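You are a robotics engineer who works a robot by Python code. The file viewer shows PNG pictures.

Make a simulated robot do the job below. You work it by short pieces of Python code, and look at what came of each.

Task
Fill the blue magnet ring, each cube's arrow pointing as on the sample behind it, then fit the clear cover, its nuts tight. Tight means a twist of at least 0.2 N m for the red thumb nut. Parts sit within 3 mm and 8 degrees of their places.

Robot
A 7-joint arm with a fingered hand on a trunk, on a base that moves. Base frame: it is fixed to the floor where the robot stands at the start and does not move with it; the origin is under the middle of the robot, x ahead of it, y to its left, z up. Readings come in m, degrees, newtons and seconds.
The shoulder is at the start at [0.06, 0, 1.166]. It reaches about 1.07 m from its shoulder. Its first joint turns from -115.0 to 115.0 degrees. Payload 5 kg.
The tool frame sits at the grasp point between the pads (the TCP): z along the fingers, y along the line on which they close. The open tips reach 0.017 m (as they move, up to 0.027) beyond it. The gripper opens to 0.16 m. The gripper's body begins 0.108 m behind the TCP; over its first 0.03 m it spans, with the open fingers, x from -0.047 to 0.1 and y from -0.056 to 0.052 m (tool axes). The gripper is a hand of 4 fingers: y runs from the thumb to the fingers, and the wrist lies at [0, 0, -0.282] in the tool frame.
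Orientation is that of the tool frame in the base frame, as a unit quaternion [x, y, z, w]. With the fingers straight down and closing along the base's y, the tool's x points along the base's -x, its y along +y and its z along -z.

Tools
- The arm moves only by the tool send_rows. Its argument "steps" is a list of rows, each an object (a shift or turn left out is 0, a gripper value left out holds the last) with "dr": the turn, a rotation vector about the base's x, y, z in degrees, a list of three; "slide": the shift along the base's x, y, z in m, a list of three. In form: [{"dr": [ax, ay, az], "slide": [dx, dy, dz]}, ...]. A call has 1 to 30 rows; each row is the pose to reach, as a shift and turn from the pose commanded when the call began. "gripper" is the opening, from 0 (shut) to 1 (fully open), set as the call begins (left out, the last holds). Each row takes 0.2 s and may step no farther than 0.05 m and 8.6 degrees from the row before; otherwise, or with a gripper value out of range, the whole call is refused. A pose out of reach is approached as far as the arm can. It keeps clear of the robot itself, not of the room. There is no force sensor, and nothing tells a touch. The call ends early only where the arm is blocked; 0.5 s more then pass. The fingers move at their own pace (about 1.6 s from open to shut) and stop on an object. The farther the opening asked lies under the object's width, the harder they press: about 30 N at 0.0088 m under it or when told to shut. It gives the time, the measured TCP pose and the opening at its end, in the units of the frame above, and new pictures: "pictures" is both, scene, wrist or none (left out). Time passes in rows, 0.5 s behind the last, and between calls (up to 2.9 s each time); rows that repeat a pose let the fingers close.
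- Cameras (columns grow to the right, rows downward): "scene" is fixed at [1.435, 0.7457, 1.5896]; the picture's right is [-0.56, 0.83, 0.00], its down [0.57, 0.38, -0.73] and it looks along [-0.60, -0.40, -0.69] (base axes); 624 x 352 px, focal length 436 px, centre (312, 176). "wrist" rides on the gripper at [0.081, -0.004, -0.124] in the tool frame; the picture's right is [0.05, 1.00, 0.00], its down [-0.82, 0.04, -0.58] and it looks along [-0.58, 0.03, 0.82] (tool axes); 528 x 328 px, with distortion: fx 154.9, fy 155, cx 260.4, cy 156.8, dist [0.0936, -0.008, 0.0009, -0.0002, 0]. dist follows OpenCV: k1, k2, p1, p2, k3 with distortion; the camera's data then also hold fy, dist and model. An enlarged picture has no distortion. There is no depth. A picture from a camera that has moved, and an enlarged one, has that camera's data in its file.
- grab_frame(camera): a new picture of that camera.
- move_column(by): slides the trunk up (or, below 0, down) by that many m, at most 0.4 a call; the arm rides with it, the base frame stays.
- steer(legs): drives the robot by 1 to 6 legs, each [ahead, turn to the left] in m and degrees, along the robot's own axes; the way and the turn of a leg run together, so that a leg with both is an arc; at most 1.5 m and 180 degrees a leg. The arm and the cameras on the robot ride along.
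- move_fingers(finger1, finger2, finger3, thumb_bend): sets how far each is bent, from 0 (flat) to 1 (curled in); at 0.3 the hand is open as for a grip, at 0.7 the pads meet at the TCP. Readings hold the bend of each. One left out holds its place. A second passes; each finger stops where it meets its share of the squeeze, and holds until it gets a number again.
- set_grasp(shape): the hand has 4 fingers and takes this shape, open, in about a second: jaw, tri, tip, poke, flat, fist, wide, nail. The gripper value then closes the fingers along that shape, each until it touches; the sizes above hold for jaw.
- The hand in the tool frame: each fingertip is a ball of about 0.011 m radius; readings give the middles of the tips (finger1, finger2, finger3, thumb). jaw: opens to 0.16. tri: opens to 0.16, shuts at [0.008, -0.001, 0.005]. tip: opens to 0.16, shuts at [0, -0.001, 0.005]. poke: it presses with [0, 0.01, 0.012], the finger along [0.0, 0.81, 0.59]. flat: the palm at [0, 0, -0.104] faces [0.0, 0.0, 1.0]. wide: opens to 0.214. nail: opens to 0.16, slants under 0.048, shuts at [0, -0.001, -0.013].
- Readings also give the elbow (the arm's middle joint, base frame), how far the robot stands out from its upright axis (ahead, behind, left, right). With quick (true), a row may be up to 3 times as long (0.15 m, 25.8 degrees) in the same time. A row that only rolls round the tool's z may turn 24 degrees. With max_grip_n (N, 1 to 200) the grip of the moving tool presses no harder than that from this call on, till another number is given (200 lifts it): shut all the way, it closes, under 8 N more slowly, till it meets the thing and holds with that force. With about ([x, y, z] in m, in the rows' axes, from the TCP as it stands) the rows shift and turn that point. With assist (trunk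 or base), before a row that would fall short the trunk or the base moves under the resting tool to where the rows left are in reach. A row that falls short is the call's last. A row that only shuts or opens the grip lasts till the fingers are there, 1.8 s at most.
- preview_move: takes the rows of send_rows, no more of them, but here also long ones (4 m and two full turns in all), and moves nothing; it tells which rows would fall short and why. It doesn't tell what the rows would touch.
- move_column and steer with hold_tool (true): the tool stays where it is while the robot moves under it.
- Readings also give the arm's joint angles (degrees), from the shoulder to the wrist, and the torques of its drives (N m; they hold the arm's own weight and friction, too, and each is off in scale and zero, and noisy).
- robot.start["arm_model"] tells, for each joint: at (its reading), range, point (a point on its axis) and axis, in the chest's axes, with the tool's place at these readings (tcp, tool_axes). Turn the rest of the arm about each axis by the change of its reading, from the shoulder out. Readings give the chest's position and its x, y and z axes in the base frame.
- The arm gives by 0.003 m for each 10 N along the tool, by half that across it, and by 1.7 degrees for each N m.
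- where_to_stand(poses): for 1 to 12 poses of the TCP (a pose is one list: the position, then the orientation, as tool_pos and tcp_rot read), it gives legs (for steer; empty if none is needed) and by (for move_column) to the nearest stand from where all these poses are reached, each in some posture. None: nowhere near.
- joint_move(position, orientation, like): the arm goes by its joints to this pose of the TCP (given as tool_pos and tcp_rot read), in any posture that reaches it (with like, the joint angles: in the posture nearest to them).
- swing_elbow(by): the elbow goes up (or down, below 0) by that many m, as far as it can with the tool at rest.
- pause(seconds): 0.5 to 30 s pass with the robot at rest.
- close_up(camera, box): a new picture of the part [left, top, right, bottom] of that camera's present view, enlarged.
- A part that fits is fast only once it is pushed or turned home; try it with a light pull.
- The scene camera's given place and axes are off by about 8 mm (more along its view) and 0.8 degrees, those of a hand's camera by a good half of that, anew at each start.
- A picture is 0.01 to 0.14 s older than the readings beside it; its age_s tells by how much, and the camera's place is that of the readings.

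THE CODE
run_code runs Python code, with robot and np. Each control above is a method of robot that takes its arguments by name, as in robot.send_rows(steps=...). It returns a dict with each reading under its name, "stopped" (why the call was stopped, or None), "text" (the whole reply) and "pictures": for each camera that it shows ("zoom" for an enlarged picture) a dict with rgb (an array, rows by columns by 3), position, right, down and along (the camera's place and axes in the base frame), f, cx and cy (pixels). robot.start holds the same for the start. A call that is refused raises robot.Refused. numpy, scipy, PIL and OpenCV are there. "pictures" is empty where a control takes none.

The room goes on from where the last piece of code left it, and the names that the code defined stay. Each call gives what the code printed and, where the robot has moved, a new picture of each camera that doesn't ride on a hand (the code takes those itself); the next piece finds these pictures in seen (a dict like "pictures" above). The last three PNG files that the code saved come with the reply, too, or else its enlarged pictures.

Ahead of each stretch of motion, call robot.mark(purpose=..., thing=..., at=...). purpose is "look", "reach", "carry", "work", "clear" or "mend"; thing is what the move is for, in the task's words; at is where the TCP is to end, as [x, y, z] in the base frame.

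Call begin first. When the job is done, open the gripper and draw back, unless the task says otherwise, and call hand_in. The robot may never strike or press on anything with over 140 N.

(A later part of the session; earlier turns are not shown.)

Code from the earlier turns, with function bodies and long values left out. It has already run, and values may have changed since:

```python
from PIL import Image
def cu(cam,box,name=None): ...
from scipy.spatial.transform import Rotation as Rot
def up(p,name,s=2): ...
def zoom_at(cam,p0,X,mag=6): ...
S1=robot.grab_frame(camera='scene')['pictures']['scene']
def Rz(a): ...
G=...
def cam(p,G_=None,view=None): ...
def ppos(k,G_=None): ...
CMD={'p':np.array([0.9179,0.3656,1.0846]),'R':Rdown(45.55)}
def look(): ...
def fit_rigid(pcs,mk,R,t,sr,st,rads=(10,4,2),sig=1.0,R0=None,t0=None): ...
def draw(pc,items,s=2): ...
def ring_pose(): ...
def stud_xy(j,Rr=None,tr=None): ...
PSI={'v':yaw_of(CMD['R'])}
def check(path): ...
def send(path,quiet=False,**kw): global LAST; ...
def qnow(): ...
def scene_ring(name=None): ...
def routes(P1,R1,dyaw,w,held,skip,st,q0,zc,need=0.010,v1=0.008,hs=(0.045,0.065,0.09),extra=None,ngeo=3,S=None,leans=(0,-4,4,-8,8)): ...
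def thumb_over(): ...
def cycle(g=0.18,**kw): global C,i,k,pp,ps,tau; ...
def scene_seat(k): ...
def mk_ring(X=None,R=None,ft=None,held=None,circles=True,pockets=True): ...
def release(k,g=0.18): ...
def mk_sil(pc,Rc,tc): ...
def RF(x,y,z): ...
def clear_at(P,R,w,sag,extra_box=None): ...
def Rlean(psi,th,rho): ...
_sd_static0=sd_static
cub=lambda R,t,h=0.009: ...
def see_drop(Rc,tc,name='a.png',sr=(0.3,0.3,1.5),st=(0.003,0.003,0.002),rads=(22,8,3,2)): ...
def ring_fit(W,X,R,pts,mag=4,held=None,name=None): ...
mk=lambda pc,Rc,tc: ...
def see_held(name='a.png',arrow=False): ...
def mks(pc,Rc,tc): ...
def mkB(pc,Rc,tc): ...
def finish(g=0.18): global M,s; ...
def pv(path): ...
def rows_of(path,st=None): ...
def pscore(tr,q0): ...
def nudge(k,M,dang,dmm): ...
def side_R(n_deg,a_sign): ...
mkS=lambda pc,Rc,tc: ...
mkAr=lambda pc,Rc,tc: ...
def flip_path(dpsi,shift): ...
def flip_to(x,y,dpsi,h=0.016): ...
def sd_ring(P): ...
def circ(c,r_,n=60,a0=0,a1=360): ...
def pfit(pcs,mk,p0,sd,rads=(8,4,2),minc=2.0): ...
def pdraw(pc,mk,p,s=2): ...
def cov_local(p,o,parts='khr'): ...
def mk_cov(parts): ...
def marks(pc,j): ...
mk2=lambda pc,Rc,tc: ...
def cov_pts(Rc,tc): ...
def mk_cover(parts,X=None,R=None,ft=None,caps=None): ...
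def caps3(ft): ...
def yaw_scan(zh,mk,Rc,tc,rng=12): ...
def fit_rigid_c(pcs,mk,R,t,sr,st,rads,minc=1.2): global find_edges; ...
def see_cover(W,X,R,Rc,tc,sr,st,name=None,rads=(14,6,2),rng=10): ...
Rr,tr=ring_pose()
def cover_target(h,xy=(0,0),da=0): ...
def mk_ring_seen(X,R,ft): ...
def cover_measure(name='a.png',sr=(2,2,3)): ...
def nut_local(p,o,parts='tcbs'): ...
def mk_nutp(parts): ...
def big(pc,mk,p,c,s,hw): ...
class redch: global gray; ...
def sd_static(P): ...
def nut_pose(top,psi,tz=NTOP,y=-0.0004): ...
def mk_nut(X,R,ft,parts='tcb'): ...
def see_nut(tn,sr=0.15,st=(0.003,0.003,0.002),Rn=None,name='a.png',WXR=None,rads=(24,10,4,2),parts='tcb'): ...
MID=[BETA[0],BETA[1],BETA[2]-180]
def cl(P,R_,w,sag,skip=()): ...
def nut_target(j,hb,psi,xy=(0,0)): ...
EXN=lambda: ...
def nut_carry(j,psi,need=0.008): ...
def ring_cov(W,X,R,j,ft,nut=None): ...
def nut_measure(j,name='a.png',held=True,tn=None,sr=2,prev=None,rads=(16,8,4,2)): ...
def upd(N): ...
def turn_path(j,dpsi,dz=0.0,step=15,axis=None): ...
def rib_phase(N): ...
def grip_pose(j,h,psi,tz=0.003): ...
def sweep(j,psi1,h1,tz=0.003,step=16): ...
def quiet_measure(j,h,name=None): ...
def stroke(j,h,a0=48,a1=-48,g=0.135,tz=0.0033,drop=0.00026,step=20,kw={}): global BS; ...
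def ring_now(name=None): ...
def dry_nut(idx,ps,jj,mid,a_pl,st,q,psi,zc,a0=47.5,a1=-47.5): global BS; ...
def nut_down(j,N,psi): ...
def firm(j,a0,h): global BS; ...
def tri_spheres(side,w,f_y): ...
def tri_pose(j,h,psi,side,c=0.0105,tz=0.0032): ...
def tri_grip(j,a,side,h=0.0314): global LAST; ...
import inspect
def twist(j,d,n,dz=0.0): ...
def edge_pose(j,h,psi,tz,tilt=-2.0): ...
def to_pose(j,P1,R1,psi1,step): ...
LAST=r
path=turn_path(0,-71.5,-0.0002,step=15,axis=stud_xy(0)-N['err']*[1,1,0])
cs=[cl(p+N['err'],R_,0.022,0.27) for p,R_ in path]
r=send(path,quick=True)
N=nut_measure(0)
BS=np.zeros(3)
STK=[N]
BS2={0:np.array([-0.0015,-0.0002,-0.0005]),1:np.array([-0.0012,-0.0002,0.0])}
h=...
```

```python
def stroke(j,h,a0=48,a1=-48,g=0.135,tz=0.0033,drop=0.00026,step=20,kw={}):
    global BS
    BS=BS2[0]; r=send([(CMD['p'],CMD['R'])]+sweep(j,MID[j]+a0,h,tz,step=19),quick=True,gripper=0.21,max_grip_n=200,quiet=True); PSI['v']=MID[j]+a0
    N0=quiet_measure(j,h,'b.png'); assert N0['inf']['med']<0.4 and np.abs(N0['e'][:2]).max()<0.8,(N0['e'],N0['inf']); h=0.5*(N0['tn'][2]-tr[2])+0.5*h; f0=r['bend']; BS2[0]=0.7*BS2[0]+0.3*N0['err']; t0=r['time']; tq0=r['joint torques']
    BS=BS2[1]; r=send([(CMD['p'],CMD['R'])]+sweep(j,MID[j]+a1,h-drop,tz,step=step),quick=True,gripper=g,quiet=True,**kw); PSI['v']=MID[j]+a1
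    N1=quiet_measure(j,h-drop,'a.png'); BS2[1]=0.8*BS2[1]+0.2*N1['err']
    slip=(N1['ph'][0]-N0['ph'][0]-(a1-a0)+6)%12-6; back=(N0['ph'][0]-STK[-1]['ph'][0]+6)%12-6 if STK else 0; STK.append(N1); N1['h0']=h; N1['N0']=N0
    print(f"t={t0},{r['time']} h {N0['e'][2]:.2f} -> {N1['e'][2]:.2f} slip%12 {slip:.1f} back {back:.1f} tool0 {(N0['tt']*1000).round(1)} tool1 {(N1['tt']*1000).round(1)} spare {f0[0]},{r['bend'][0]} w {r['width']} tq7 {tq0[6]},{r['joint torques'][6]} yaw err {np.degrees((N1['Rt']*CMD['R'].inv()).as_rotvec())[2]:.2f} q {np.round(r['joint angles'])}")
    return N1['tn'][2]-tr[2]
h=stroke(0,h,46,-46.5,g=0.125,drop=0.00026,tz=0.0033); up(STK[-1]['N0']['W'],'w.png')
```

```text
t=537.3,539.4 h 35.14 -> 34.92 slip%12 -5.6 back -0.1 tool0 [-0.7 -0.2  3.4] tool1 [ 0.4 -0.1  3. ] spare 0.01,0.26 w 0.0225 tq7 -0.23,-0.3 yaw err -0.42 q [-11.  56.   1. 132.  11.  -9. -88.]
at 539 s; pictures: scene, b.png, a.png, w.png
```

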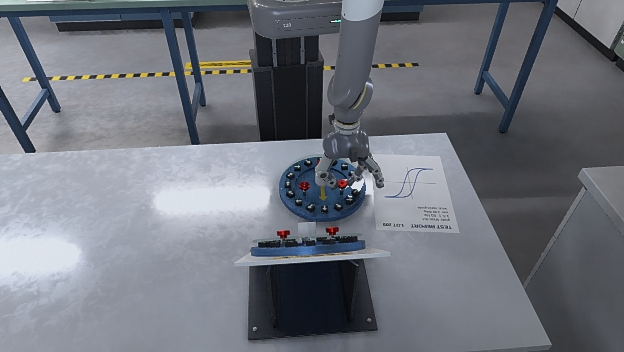

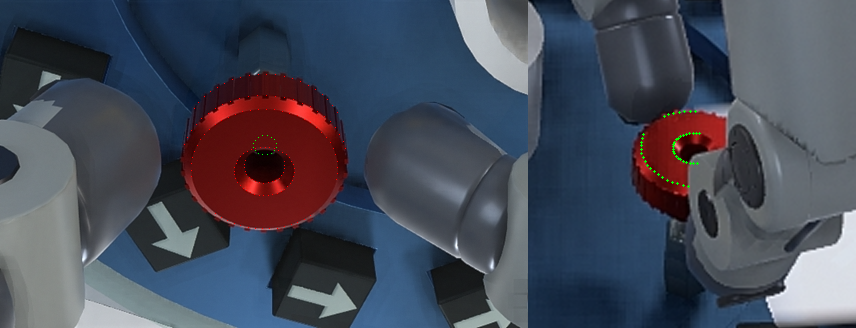

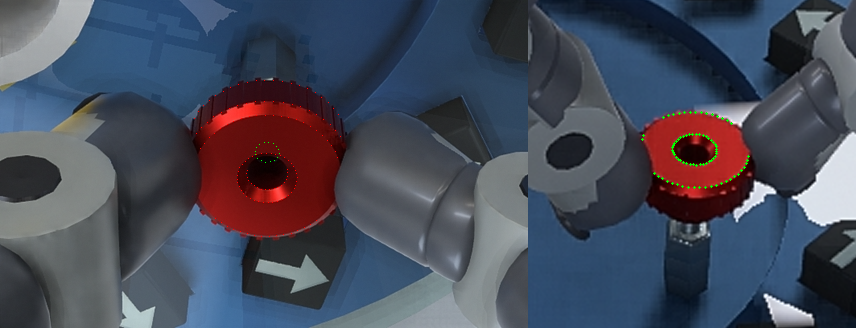

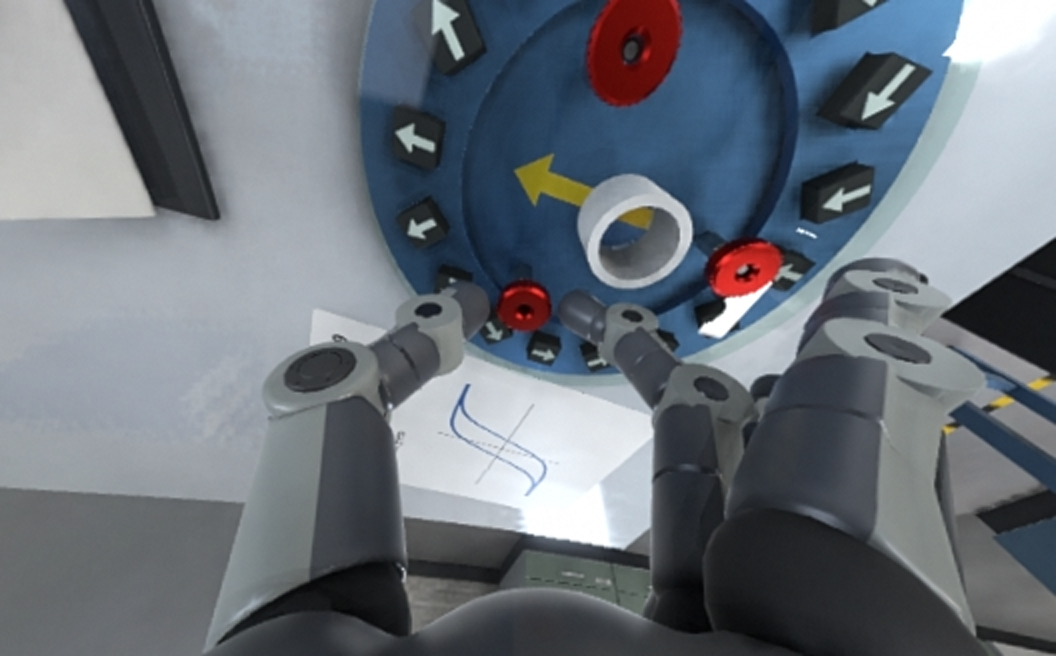

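```python
for i in range(6):
    h0_=h; h=stroke(0,h,46,-46.5,g=0.125,drop=0.00024,tz=0.0033)
    if h0_-h<0.00008 or LAST['joint torques'][6]>-0.17: break
```

```text
t=541.7,543.8 h 34.88 -> 34.67 slip%12 3.8 back 0.0 tool0 [-0.9 -0.1  3.5] tool1 [-0.5 -1.   3.1] spare 0.05,0.21 w 0.0234 tq7 -0.23,-0.33 yaw err -0.16 q [-12.  56.   1. 132.  10. -10. -87.]
t=546.1,548.4 h 34.55 -> 34.42 slip%12 2.6 back 0.1 tool0 [-1.2 -0.8  4.1] tool1 [-0.6 -1.4  3.4] spare 0.01,0.24 w 0.0239 tq7 -0.29,-0.3 yaw err -0.58 q [-10.  56.   2. 132.  14. -10. -91.]
t=550.7,553.0 h 34.33 -> 34.18 slip%12 2.4 back -0.0 tool0 [ 0.7 -0.8  3. ] tool1 [ 0.6 -1.1  3.2] spare 0.02,0.27 w 0.0239 tq7 -0.27,-0.22 yaw err -0.66 q [-12.  56.   1. 132.  11. -10. -87.]
t=555.3,557.5 h 34.17 -> 33.94 slip%12 2.8 back -0.0 tool0 [ 0.7 -2.2  3.6] tool1 [ 0.3 -1.2  3.1] spare 0.01,0.26 w 0.0237 tq7 -0.26,-0.32 yaw err -0.24 q [-11.  56.   2. 132.  14. -10. -91.]
t=560.0,562.1 h 33.86 -> 33.67 slip%12 2.4 back -0.0 tool0 [-0.1 -0.4  3.4] tool1 [-0.1 -1.   3. ] spare 0.01,0.26 w 0.0227 tq7 -0.3,-0.27 yaw err -0.42 q [-12.  56.   1. 132.  11. -10. -88.]
t=564.4,566.7 h 33.65 -> 33.44 slip%12 2.5 back 0.0 tool0 [-0.6 -0.5  4.2] tool1 [-0.5 -1.   3.7] spare 0.02,0.27 w 0.0235 tq7 -0.29,-0.25 yaw err -0.30 q [-11.  56.   2. 132.  15. -10. -92.]
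at 567 s; pictures: scene, b.png, a.png
```

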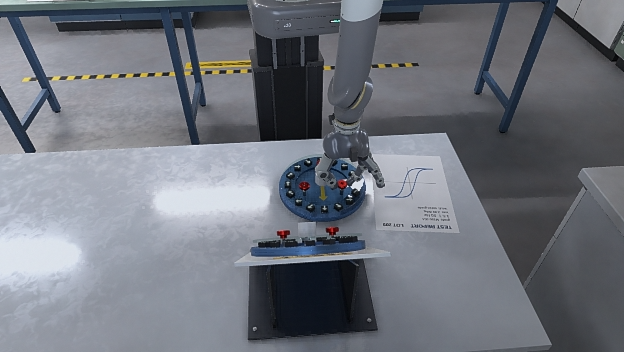

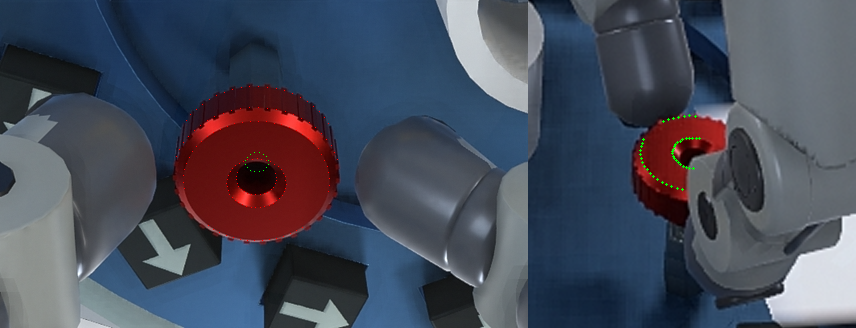

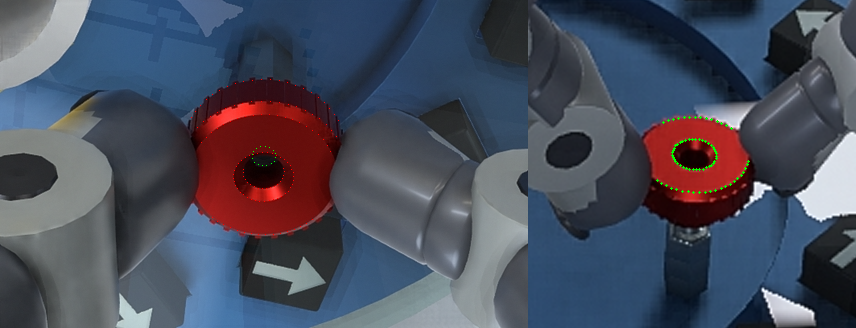

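```python
for i in range(7):
    h0_=h; h=stroke(0,h,46,-46.5,g=0.125,drop=0.00025,tz=0.0033)
    if h0_-h<0.00008 or LAST['joint torques'][6]>-0.17 or h<0.03175: break
```

```text
t=569.2,571.3 h 33.43 -> 33.17 slip%12 2.9 back -0.0 tool0 [ 0.7 -1.5  3.9] tool1 [ 0.6 -1.   3. ] spare 0.02,0.27 w 0.0245 tq7 -0.34,-0.29 yaw err -0.30 q [-11.  56.   1. 132.  12. -10. -89.]
t=573.8,575.9 h 33.09 -> 32.94 slip%12 2.6 back 0.1 tool0 [-0.1 -0.8  2.6] tool1 [ 0.  -0.8  3. ] spare 0.02,0.19 w 0.0231 tq7 -0.43,-0.24 yaw err -0.13 q [-10.  56.   2. 132.  16. -10. -93.]
t=578.4,580.5 h 32.82 -> 32.68 slip%12 2.6 back -0.1 tool0 [-0.3 -0.2  3.8] tool1 [-0.4 -1.1  4.2] spare 0.01,0.26 w 0.0227 tq7 -0.27,-0.29 yaw err -0.40 q [-11.  56.   1. 132.  14. -10. -90.]
t=583.0,585.8 h 32.66 -> 32.42 slip%12 2.3 back 0.0 tool0 [-0.6 -0.2  3.3] tool1 [-0.4 -0.6  3.8] spare 0.02,0.27 w 0.0228 tq7 -0.31,-0.28 yaw err 0.08 q [-10.  56.   2. 132.  14. -10. -92.]
t=588.8,590.9 h 32.38 -> 32.18 slip%12 2.6 back 0.0 tool0 [ 0.6 -0.7  3.4] tool1 [ 0.5 -1.1  3. ] spare 0.01,0.23 w 0.0233 tq7 -0.22,-0.28 yaw err -0.51 q [-11.  56.   1. 132.  11. -10. -89.]
t=593.2,595.3 h 32.10 -> 31.94 slip%12 2.4 back -0.0 tool0 [ 0.2 -1.   3.9] tool1 [ 0.  -1.2  3.4] spare 0.01,0.23 w 0.0238 tq7 -0.29,-0.32 yaw err -0.67 q [-11.  56.   2. 132.  14. -10. -91.]
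t=597.6,600.4 h 31.85 -> 31.67 slip%12 2.8 back -0.0 tool0 [ 0.4 -1.4  2.8] tool1 [ 0.4 -0.3  3.8] spare 0.02,0.18 w 0.0236 tq7 -0.3,-0.26 yaw err 0.17 q [-11.  56.   1. 132.  12. -10. -90.]
at 600 s; pictures: scene, b.png, a.png
```

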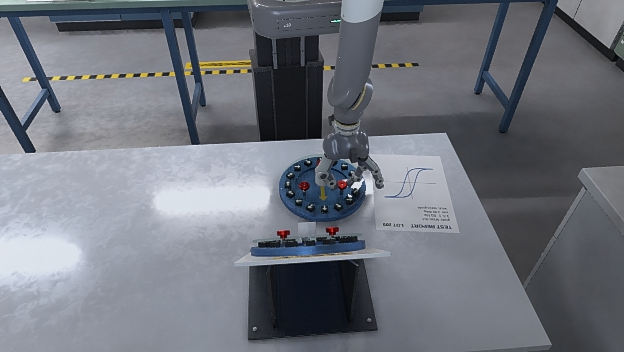

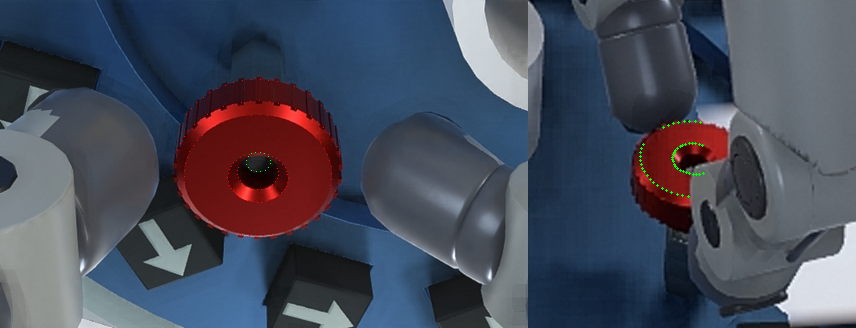

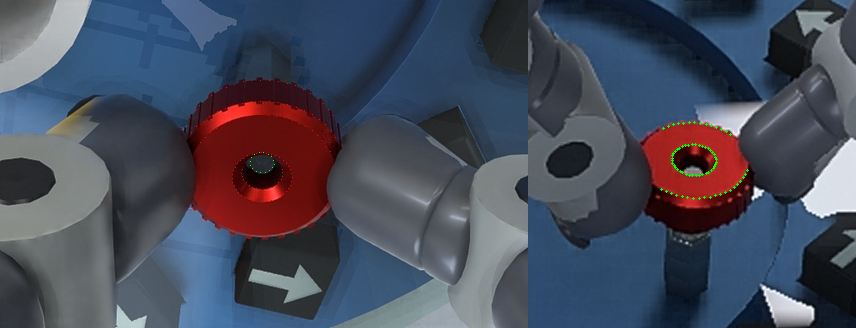

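```python
h=stroke(0,h,46,-46,g=0.11,drop=0.00018,tz=0.0032); print(LAST['joint torques'],STK[-1]['ph'],BS2)
```

```text
t=603.4,606.3 h 31.62 -> 31.45 slip%12 3.3 back 0.1 tool0 [-0.7 -0.8  3.4] tool1 [-0.7 -0.9  3.7] spare 0.02,0.27 w 0.0221 tq7 -0.27,-0.23 yaw err -0.06 q [-10.  56.   2. 132.  15. -10. -92.]
[2.1, -25.96, 2.63, 1.04, -0.32, 0.12, -0.23] (2.28, 17.2) {0: array([-0.0013,  0.0001,  0.0001]), 1: array([-0.0012,  0.0007,  0.0001])}
at 606 s; pictures: scene, b.png, a.png
```

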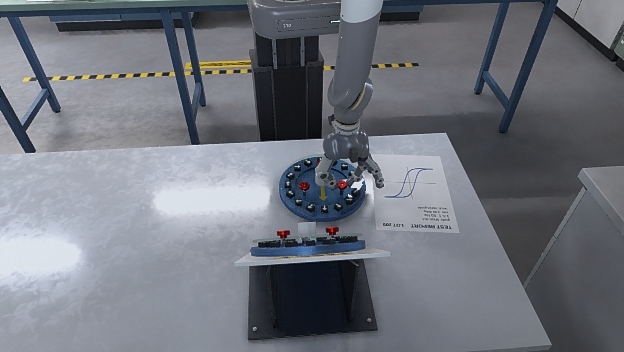

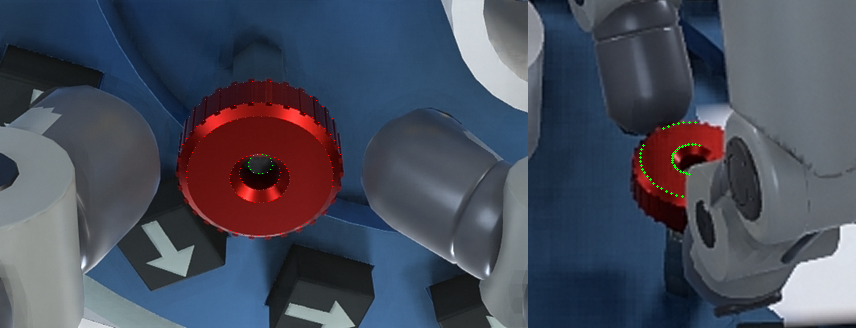

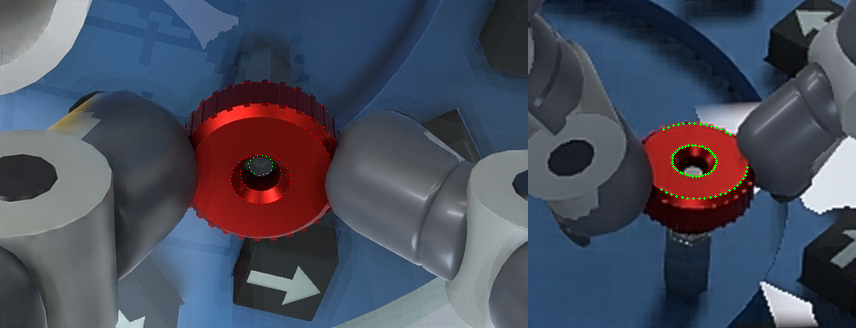

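```python
BS=0.7*BS2[0]+0.3*BS2[1]
P1,R1=edge_pose(0,0.0314,MID[0]+21,0.0028)
print([cl(*edge_pose(0,0.0314,MID[0]+a,0.0028)[:1],edge_pose(0,0.0314,MID[0]+a,0.0028)[1],0.022,0.27) for a in (21,0,-30,-44)])
robot.mark(purpose='work',thing='red thumb nut: tighten it',at=[float(v) for v in P1])
r=send([(CMD['p'],CMD['R'])]+to_pose(0,P1,R1,MID[0]+21,17),quick=True,gripper=0.21,max_grip_n=200); PSI['v']=MID[0]+21
Na=quiet_measure(0,0.0314,'a.png'); print(Na['e'],Na['tt'],Na['ph'],Na['err'],r['joint torques'],r['fingertips'])
```

```text
[{'cover': -1.5}, {'cover': -1.5}, {'cover': -1.5}, {'cover': -1.5, 'knob': 4.6}]
t=608.6 n=5 at [0.7018 0.351  0.7899] yaw -242.8 err mm [-1.2  0.6  2.3] deg [ 0.12 -0.22  0.13] w=0.0329 q=[-13.9, 56.0, -2.2, 131.3, -22.8, -7.5, -122.8] chest z 1.2859
[-0.1406  0.152  31.455 ] [-0.0004 -0.0016  0.0046] (2.32, 10.3) [-0.0016 -0.0001  0.002 ] [2.82, -24.37, 1.64, 1.59, -0.43, 0.29, -0.3] [[0.0304, 0.1217, -0.0123], [0.0, 0.0268, 0.0062], [-0.0297, 0.1256, -0.0144], [-0.0005, -0.0304, 0.0038]]
at 609 s; pictures: scene, a.png
```

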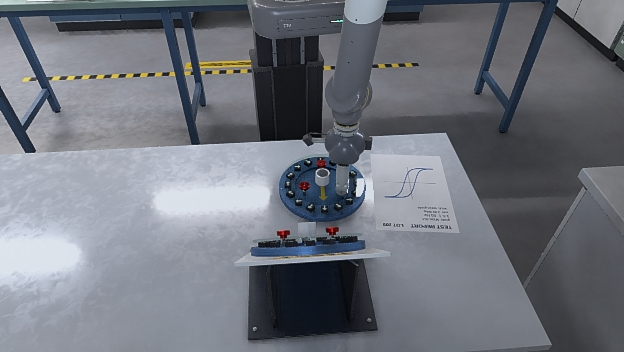

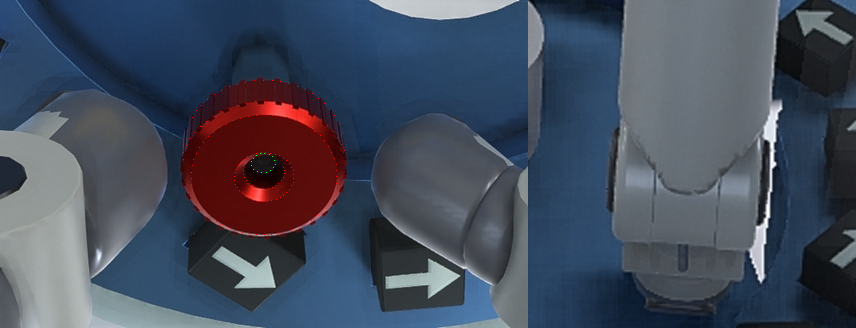

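```python
dv=Na['tt']-np.array([-0.0001,-0.0013,0.0029]); P1=CMD['p']+CMD['R'].apply(dv)
r=send([(P1,CMD['R'])],quiet=True)
r=send([(CMD['p'],CMD['R'])],gripper=0.0,max_grip_n=200); print(r['fingertips'],r['joint torques'])
Nb=quiet_measure(0,0.0314); print(Nb['e'],Nb['tt'],Nb['ph'],Nb['err'],np.degrees((Nb['Rt']*CMD['R'].inv()).as_rotvec()).round(2))
BS=Nb['err']*[1,1,0]
N=twist(0,20,3,0)
```

```text
t=610.2 n=1 at [0.7018 0.3514 0.7882] yaw -242.8 err mm [-0.2  0.3  4.3] deg [ 0.19 -0.54 -0.13] w=0.0178 q=[-14.2, 56.1, -2.4, 131.3, -22.5, -7.7, -122.5] chest z 1.2859
[[0.0294, 0.1246, -0.016], [-0.0004, 0.0217, 0.0078], [-0.0297, 0.1256, -0.0144], [-0.0007, -0.0265, 0.0052]] [1.99, -22.47, 2.01, 3.03, -0.38, 0.5, -0.26]
[-0.1846  0.1833 31.2917] [-0.0001 -0.0011  0.0047] (2.4, 9.2) [-0.0014  0.      0.0036] [ 0.3  -0.49 -0.11]
t 612.1 tips [0.0008, 0.016, 0.0063] [0.0005, -0.0191, 0.003] spare 0.21 
  torques [2.35, -22.46, 1.53, 1.01, -0.28, 0.15, -0.34] ribs (5.58, 7.2) h [-0.08  0.12 31.49] tool [ 0.86 -0.8   2.87] ang err [ 0.16 -0.28  0.03] [ 0.31 -0.36 -0.15] ring yaw -0.03 err [-1.26  0.89  1.97]
at 612 s; pictures: scene, a.png
```

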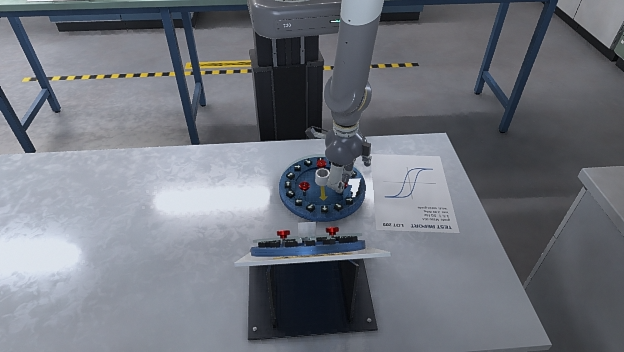

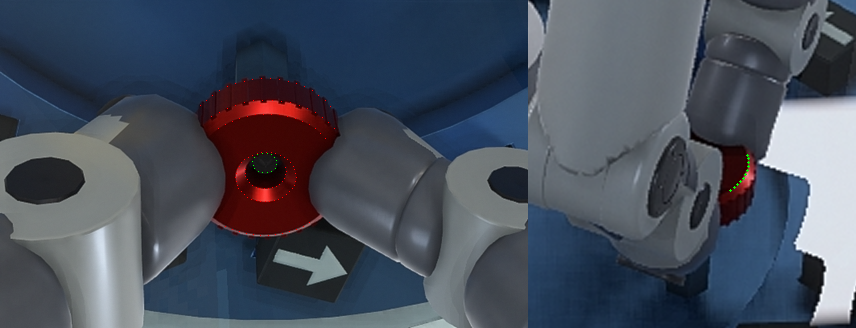

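```python
print(LAST['text'])
W,X,R=look(); z=zoom_at('wrist',cam(W),stud_xy(0)+[0,0,0.028],5); up(z,'w.png',2)
zs=zoom_at('scene',cam(S1),stud_xy(0)+[0,0,0.035],6); up(zs,'s.png',2)
```

```text
time: 612.1
tool_pos: [0.7013, 0.3528, 0.7907]
tcp_rot: [0.749, -0.662, -0.011, 0.009]
width: 0.0107
shape: tip
bend: [0.21, 0.67, 0.19, 0.66]
fingertips: [[0.0298, 0.1028, -0.0005], [0.0008, 0.016, 0.0063], [-0.0299, 0.104, -0.0003], [0.0005, -0.0191, 0.003]]
joint angles: [-11.8, 56.3, -0.6, 131.3, -13.8, -8.0, -112.5]
joint torques: [2.35, -22.46, 1.53, 1.01, -0.28, 0.15, -0.34]
elbow: [0.7131, 0.3665, 1.4675]
joints allow a turn about the tool's z of: [360.0, -180.0]
trunk travel left (down, up): [-0.895, 0.095]
robot x, y, heading: [0.4877, 0.0307, 45.3]
stands out: [0.477, 0.302, 0.345, 0.345]
chest position: [0.4846, 0.0344, 1.286]
chest axes: [[0.7003, 0.7138, 0.0001], [-0.7138, 0.7003, -0.0001], [-0.0001, 0.0, 1.0]]
  true-cmd mm [-1.26  0.51  2.11] deg [ 0.01 -0.24  0.  ]
at 612 s; pictures: w.png, s.png
```

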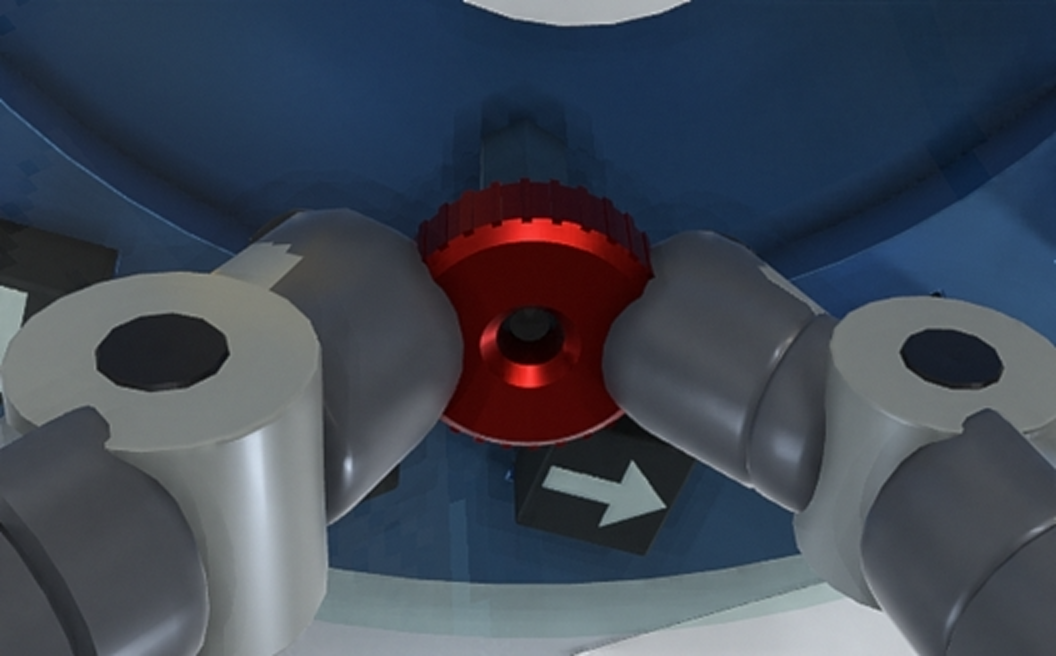

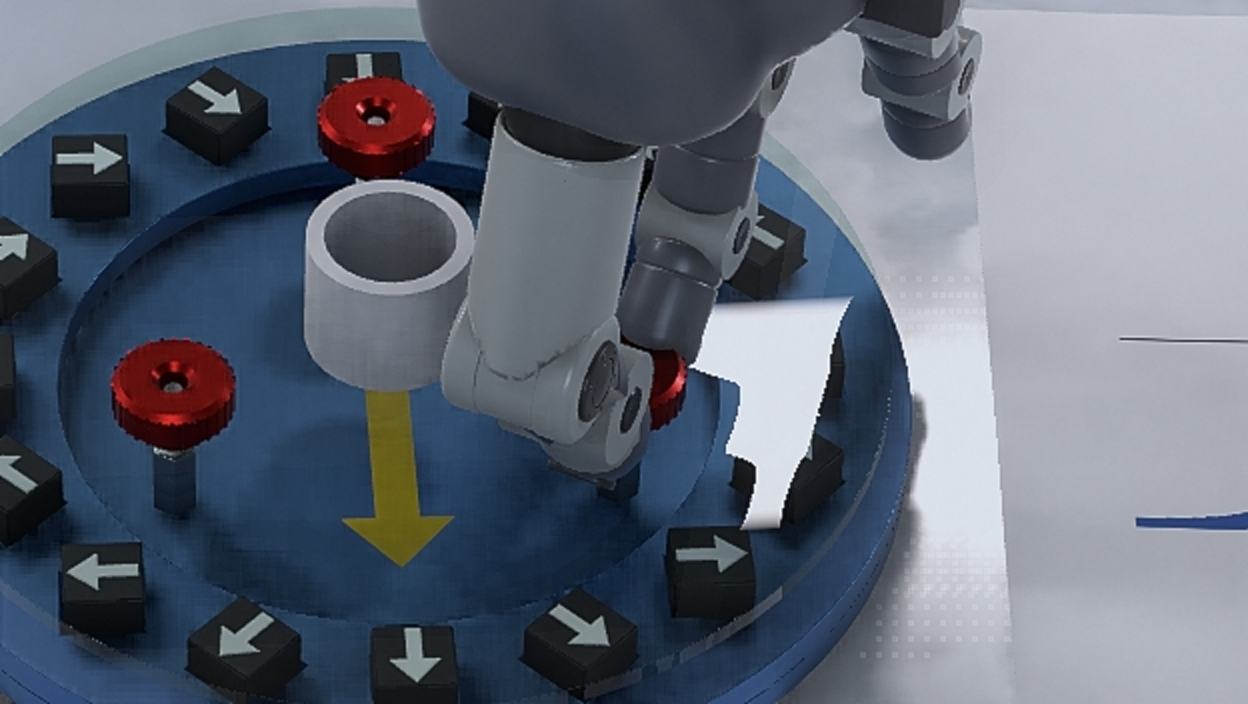

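```python
BS=np.array([-0.0013,0.0006,0])
N=twist(0,15,3,0.0014); print(LAST['width'])
```

```text
t 613.3 tips [0.0004, 0.0188, 0.0067] [-0.0002, -0.0176, 0.0023] spare 0.27 
  torques [1.59, -22.68, 1.85, 1.58, -0.11, 0.34, -0.22] ribs (4.51, 8.5) h [-0.21 -0.05 31.57] tool [1.25 0.08 3.06] ang err [ 0.11 -0.    0.21] [-0.06 -0.13  0.17] ring yaw 0.02 err [-0.42  0.96  0.82]
0.0118
at 613 s; pictures: scene, a.png
```

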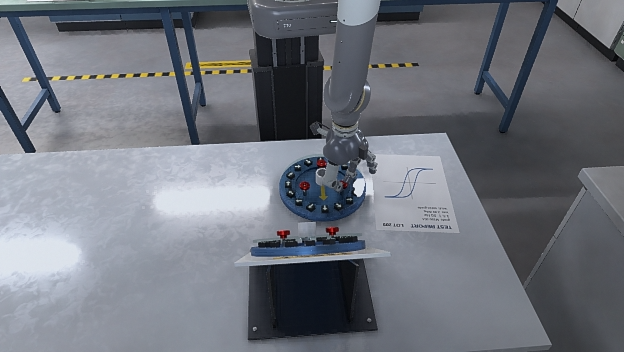

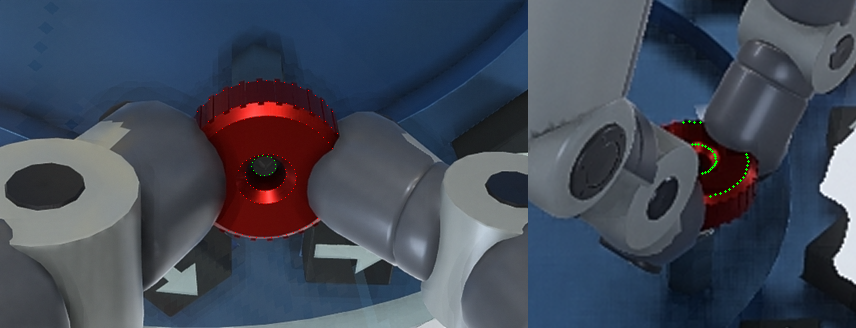

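```python
BS=np.array([-0.0010,0.0008,0])
N=twist(0,8,2,0); print(LAST['width'])
if abs((N['ph'][0]-4.51+8+6)%12-6)<3:
    N=twist(0,20,3,0); print(LAST['width'])
```

```text
t 614.3 tips [0.0001, 0.0175, 0.007] [-0.0004, -0.0186, 0.0024] spare 0.27 
  torques [2.63, -25.37, 1.39, 1.79, -0.16, 0.22, -0.34] ribs (-3.41, 8.4) h [-0.11 -0.13 31.77] tool [ 1.31 -0.2   2.67] ang err [ 0.12  0.05 -0.01] [ 0.11 -0.13 -0.14] ring yaw -0.06 err [-0.56  0.89  0.64]
0.0118
Traceback (most recent call last):
  File "code186", line 4, in quiet_measure
    with contextlib.redirect_stdout(io.StringIO()): N=nut_measure(j,held=False,tn=h,sr=0.3,name=name)
                                                      ~~~~~~~~~~~^^^^^^^^^^^^^^^^^^^^^^^^^^^^^^^^^^^^
  File "code179", line 10, in nut_measure
    Rn,tn,inf=fit_rigid([z,zs],mk,R1,t1,[sr,sr,0.001],[0.0015]*3,rads=(3,3,2))
              ~~~~~~~~~^^^^^^^^^^^^^^^^^^^^^^^^^^^^^^^^^^^^^^^^^^^^^^^^^^^^^^^
  File "code25", line 13, in fit_rigid
    q,n,ok,b=find_edges(pc,P@R.T+t,T@R.T,N@R.T,pol,rad); E.append((pc,P[ok],q[ok],n[ok],len(P)))
             ~~~~~~~~~~^^^^^^^^^^^^^^^^^^^^^^^^^^^^^^^^
  File "code14", line 20, in find_edges
    q=proj(p,X); t=proj(p,X+T*1e-4)-q; t/=np.linalg.norm(t,axis=1)[:,None]
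                                          ~~~~~~~~~~~~~~^^^^^^^^^^
numpy.exceptions.AxisError: axis 1 is out of bounds for array of dimension 1
at 615 s; pictures: scene, a.png
```

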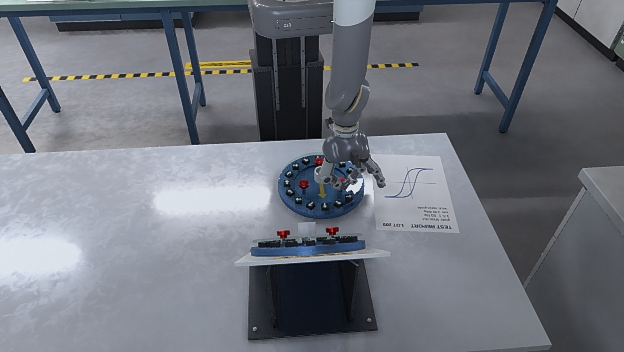

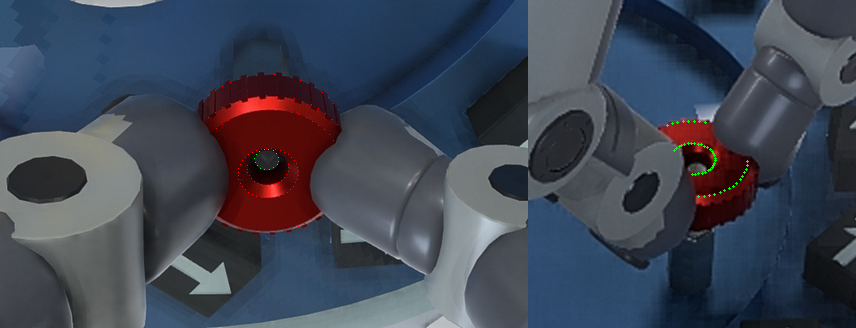

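```python
print(LAST['text'].split('\nelbow')[0],CMD['p'],PSI)
W,X,R=look(); up(W,'w.png',2)
zs=cu('scene',[262,140,392,226]); up(zs,'s.png',2)
z=zoom_at('wrist',cam(W),stud_xy(0)+[0,0,0.028],4); up(z,'z.png',2)
```

```text
time: 615.5
tool_pos: [0.705, 0.3592, 0.7893]
tcp_rot: [-0.454, 0.891, 0.017, -0.002]
width: 0.0061
shape: tip
bend: [0.27, 0.73, 0.27, 0.68]
fingertips: [[0.0297, 0.0935, 0.0051], [-0.0001, 0.0027, 0.0016], [-0.03, 0.0943, 0.0053], [0.0001, -0.0113, -0.0001]]
joint angles: [-6.3, 56.7, 4.1, 131.5, 13.1, -10.3, -97.8]
joint torques: [2.26, -17.59, 2.15, 9.84, -0.19, 2.75, -0.26] [0.7025 0.352  0.7896] {'v': 54.2}
  true-cmd mm [2.14 7.21 1.51] deg [ 0.43 -0.57 -0.23]
at 615 s; pictures: w.png, s.png, z.png
```

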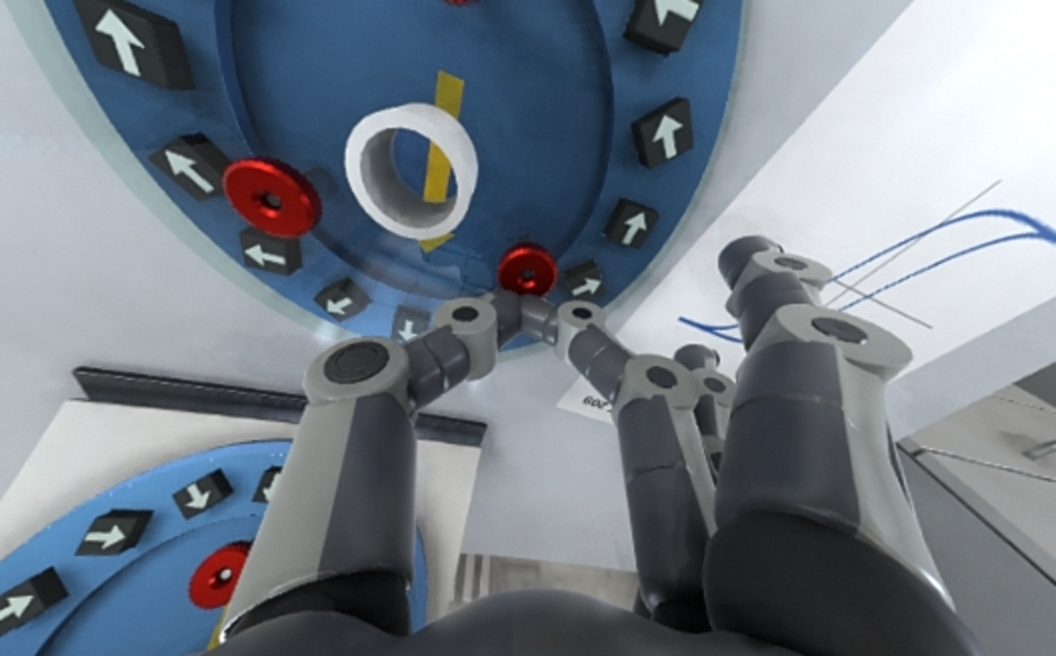

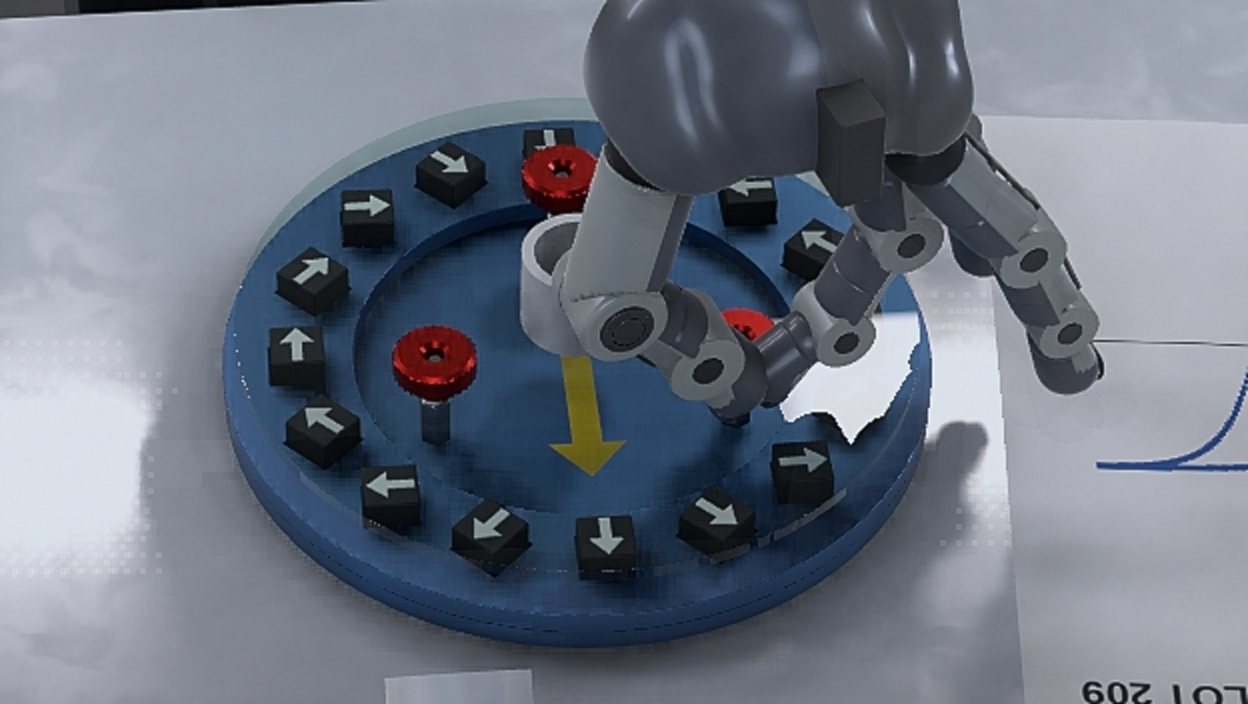

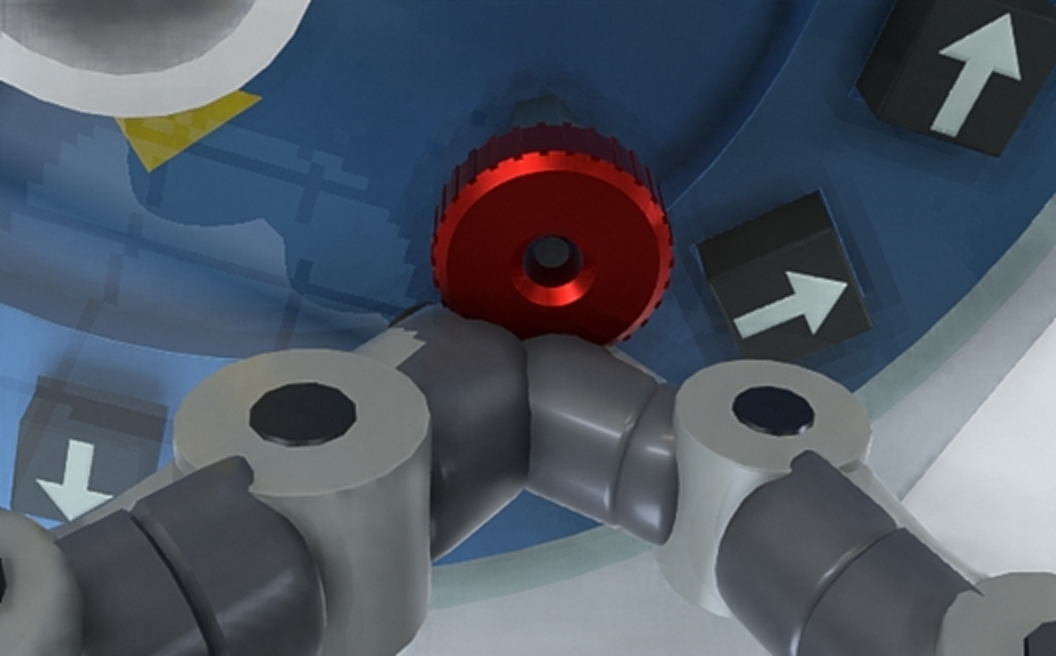

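```python
robot.mark(purpose='mend',thing='red thumb nut: open the pinch that slipped off',at=[float(v) for v in CMD['p']])
r=send([(CMD['p']+[0,0,0.001],CMD['R'])],gripper=0.22,max_grip_n=200); print(r['fingertips'],r['joint torques'])
zs=cu('scene',[262,140,392,226]); up(zs,'s.png',2)
```

```text
t=616.3 n=1 at [0.7025 0.352  0.7906] yaw 54.2 err mm [-2.6 -1.   1. ] deg [-0.01 -0.38 -0.2 ] w=0.0371 q=[-6.4, 56.7, 4.0, 132.1, 13.2, -10.4, -97.7] chest z 1.286
[[0.0299, 0.1203, -0.012], [-0.0003, 0.031, 0.0059], [-0.0311, 0.1222, -0.0118], [-0.0001, -0.0289, 0.0039]] [1.94, -23.94, 2.22, 1.8, -0.14, 0.32, -0.25]
at 616 s; pictures: scene, s.png
```

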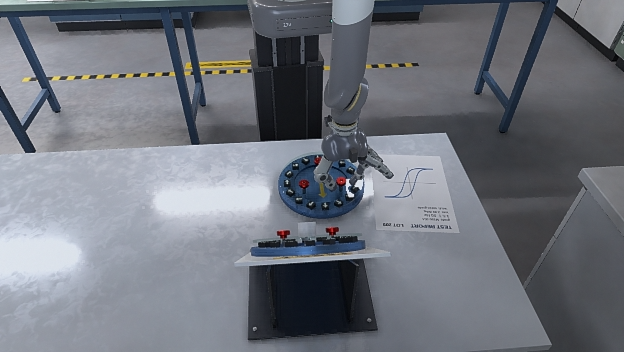

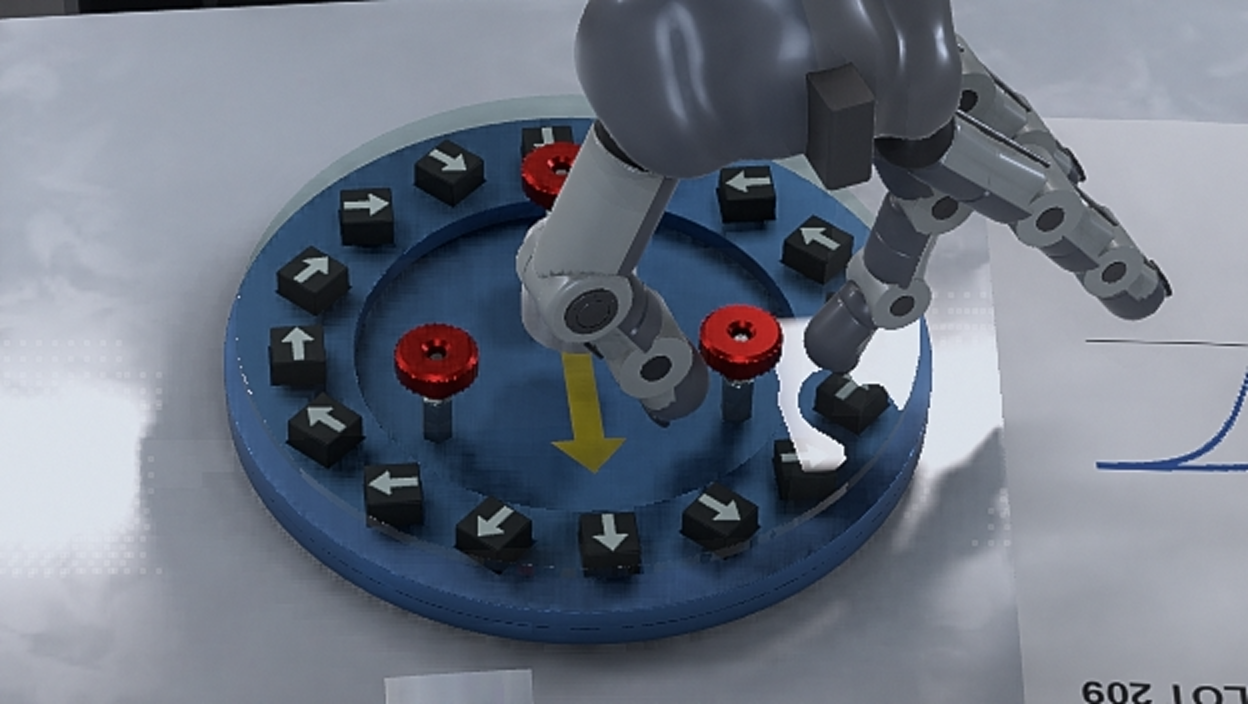

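```python
G0=dict(G); X=np.array(LAST['tool_pos']); R=Rot.from_quat(LAST['tcp_rot']); zs=[cam(cu('scene',b)) for b in ([268,148,372,206.6],[268,170,372,228.6])]
R0_,t0_=ring_pose(); res=[]
for dx,dy in ((-0.007,-0.008),(-0.010,-0.010),(-0.008,-0.012),(-0.011,-0.007)):
    Rr_,tr_,inf=fit_rigid(zs,mk_ring(X,R,LAST['fingertips']),R0_,t0_+[dx,dy,0],[0.01,0.01,3],[0.005,0.005,0.00001],rads=(14,8,4,2))
    res.append((inf['n']-inf['med']*1000,Rr_,tr_)); print(inf['n'],inf['of'],inf['med'],((tr_-t0_)*1000).round(2),np.degrees(Rot.from_matrix(Rr_@R0_.T).as_rotvec()).round(2))
_,Rn_,tn_=max(res,key=lambda t:t[0])
Image.fromarray(draw(zs[1],[(mk_ring(X,R,LAST['fingertips']),Rn_,tn_)],2)).save('a.png')
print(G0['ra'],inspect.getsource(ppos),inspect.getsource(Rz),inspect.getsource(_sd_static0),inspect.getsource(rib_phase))
```

```text
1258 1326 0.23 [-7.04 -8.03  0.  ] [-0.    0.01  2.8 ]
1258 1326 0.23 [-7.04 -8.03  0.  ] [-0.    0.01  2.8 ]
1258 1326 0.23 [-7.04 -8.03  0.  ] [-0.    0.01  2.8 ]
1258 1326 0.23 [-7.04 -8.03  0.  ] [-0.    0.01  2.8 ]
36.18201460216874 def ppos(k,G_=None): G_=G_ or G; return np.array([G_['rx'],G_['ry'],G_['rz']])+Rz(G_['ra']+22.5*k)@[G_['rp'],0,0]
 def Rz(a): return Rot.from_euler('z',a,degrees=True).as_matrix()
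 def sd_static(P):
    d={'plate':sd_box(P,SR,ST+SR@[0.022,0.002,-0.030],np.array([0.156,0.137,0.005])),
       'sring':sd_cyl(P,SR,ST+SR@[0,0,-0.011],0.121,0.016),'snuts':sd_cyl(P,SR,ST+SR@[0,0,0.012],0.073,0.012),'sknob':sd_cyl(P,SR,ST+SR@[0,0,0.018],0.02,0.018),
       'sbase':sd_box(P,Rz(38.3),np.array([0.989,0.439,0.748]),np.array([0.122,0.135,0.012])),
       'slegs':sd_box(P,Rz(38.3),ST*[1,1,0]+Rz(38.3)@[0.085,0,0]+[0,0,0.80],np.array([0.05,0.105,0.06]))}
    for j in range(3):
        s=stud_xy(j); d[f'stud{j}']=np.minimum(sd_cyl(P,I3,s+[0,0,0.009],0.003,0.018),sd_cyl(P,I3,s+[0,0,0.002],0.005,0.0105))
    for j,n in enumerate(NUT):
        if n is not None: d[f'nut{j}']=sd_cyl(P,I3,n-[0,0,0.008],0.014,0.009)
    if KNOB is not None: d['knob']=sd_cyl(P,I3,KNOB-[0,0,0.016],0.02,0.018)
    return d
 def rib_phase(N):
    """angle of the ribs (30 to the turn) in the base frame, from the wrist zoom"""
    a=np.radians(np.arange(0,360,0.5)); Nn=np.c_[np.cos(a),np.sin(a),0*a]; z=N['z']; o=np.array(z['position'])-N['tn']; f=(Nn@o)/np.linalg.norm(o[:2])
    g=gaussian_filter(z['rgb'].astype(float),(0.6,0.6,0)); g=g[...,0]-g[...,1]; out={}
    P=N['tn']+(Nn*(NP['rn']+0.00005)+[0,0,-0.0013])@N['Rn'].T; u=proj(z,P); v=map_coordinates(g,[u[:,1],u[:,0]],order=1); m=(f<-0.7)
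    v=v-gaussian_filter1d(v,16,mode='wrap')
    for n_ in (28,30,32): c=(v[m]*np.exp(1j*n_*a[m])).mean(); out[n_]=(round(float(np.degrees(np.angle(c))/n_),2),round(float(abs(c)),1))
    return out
at 616 s; pictures: a.png
```

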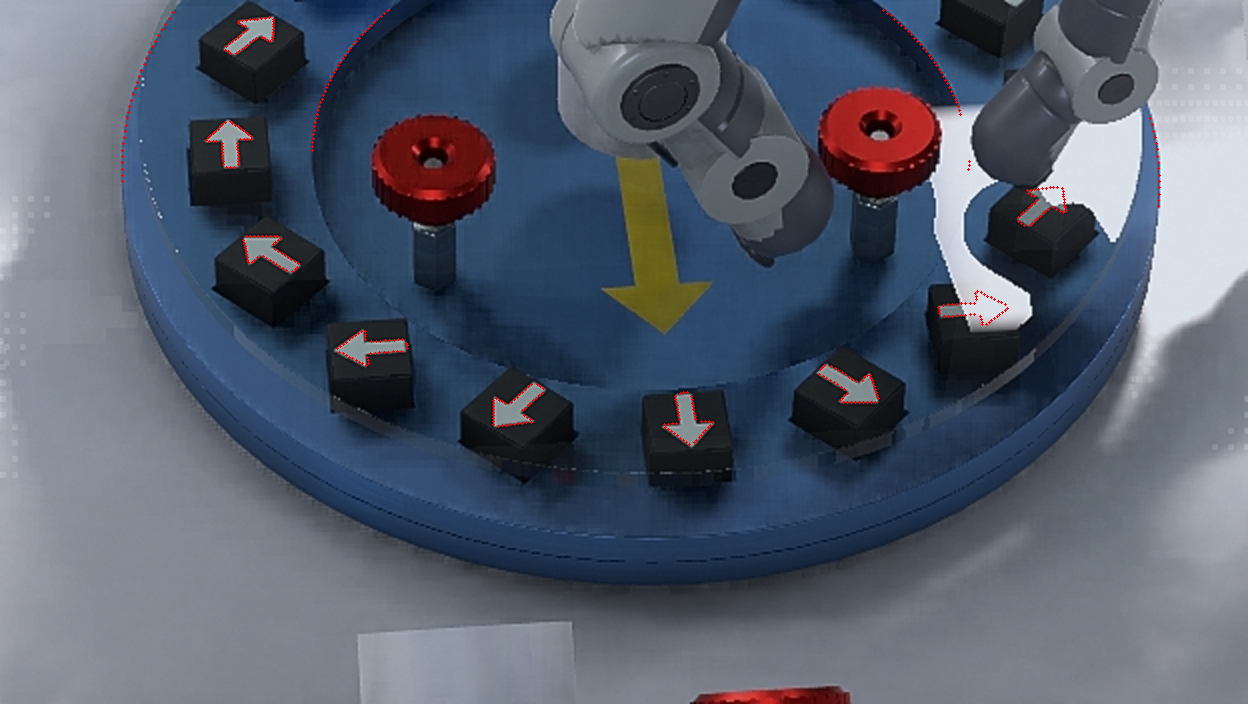

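```python
G['rx'],G['ry']=tn_[:2]; dra=np.degrees(Rot.from_matrix(Rn_@R0_.T).as_rotvec())[2]; G['ra']=G0['ra']+dra; Rr,tr=ring_pose(); MID=[m+dra for m in MID]; print(MID,stud_xy(0))
N=nut_measure(0,held=False,tn=0.0314,sr=0.3); print(rib_phase(N))
BS=np.array([-0.0015,0.0001,0.0008])
P1,R1=edge_pose(0,0.0314,MID[0]+20,0.0036)
path=to_pose(0,P1,R1,MID[0]+20,12)
# centre on the nut in the first row, then swing
keep=dict(CMD); kp=PSI['v']; Pc,Rc=edge_pose(0,0.0314,PSI['v']+8,0.0045); CMD.update(p=Pc,R=Rc); PSI['v']=kp+8; path=[(Pc,Rc)]+to_pose(0,P1,R1,MID[0]+20,14); CMD.update(keep); PSI['v']=kp
print([ {k:v for k,v in cl(p+BS,R_,0.036,False).items() if k not in('cover','stud0')} for p,R_ in path]); print((Pc-CMD['p'])*1000)
```

```text
[np.float64(99.00345551597736), np.float64(38.985470118146054), np.float64(-21.014529881853893)] [0.6915 0.3433 0.7557]
  true-cmd mm [-2.18  0.72 -0.47] deg [-0.06 -0.33 -0.15]
  ring [np.int64(5), np.int64(14), np.int64(12), np.int64(1)] 520 525 0.25 [-0.08 -0.    0.08  0.25 -0.   -0.28] [0.04 0.06 0.05 0.05]
  nut top vs stud [-0.06  0.08 31.48] (wrist only [ 0.02  0.22 31.21] ) bottom [-0.08  0.04 15.68] tilt [0.1 0.1] 196 244 0.2 | in tool [12.61  1.42  3.23] | track err [-2.34  0.68 -0.09] [ 0.03 -0.33 -0.23]
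{28: (-1.84, 8.2), 30: (2.34, 13.0), 32: (-5.23, 8.6)}
[{}, {}, {}, {}, {}, {}]
[-10.2529  -8.3589   0.3306]
at 616 s; pictures: a.png
```

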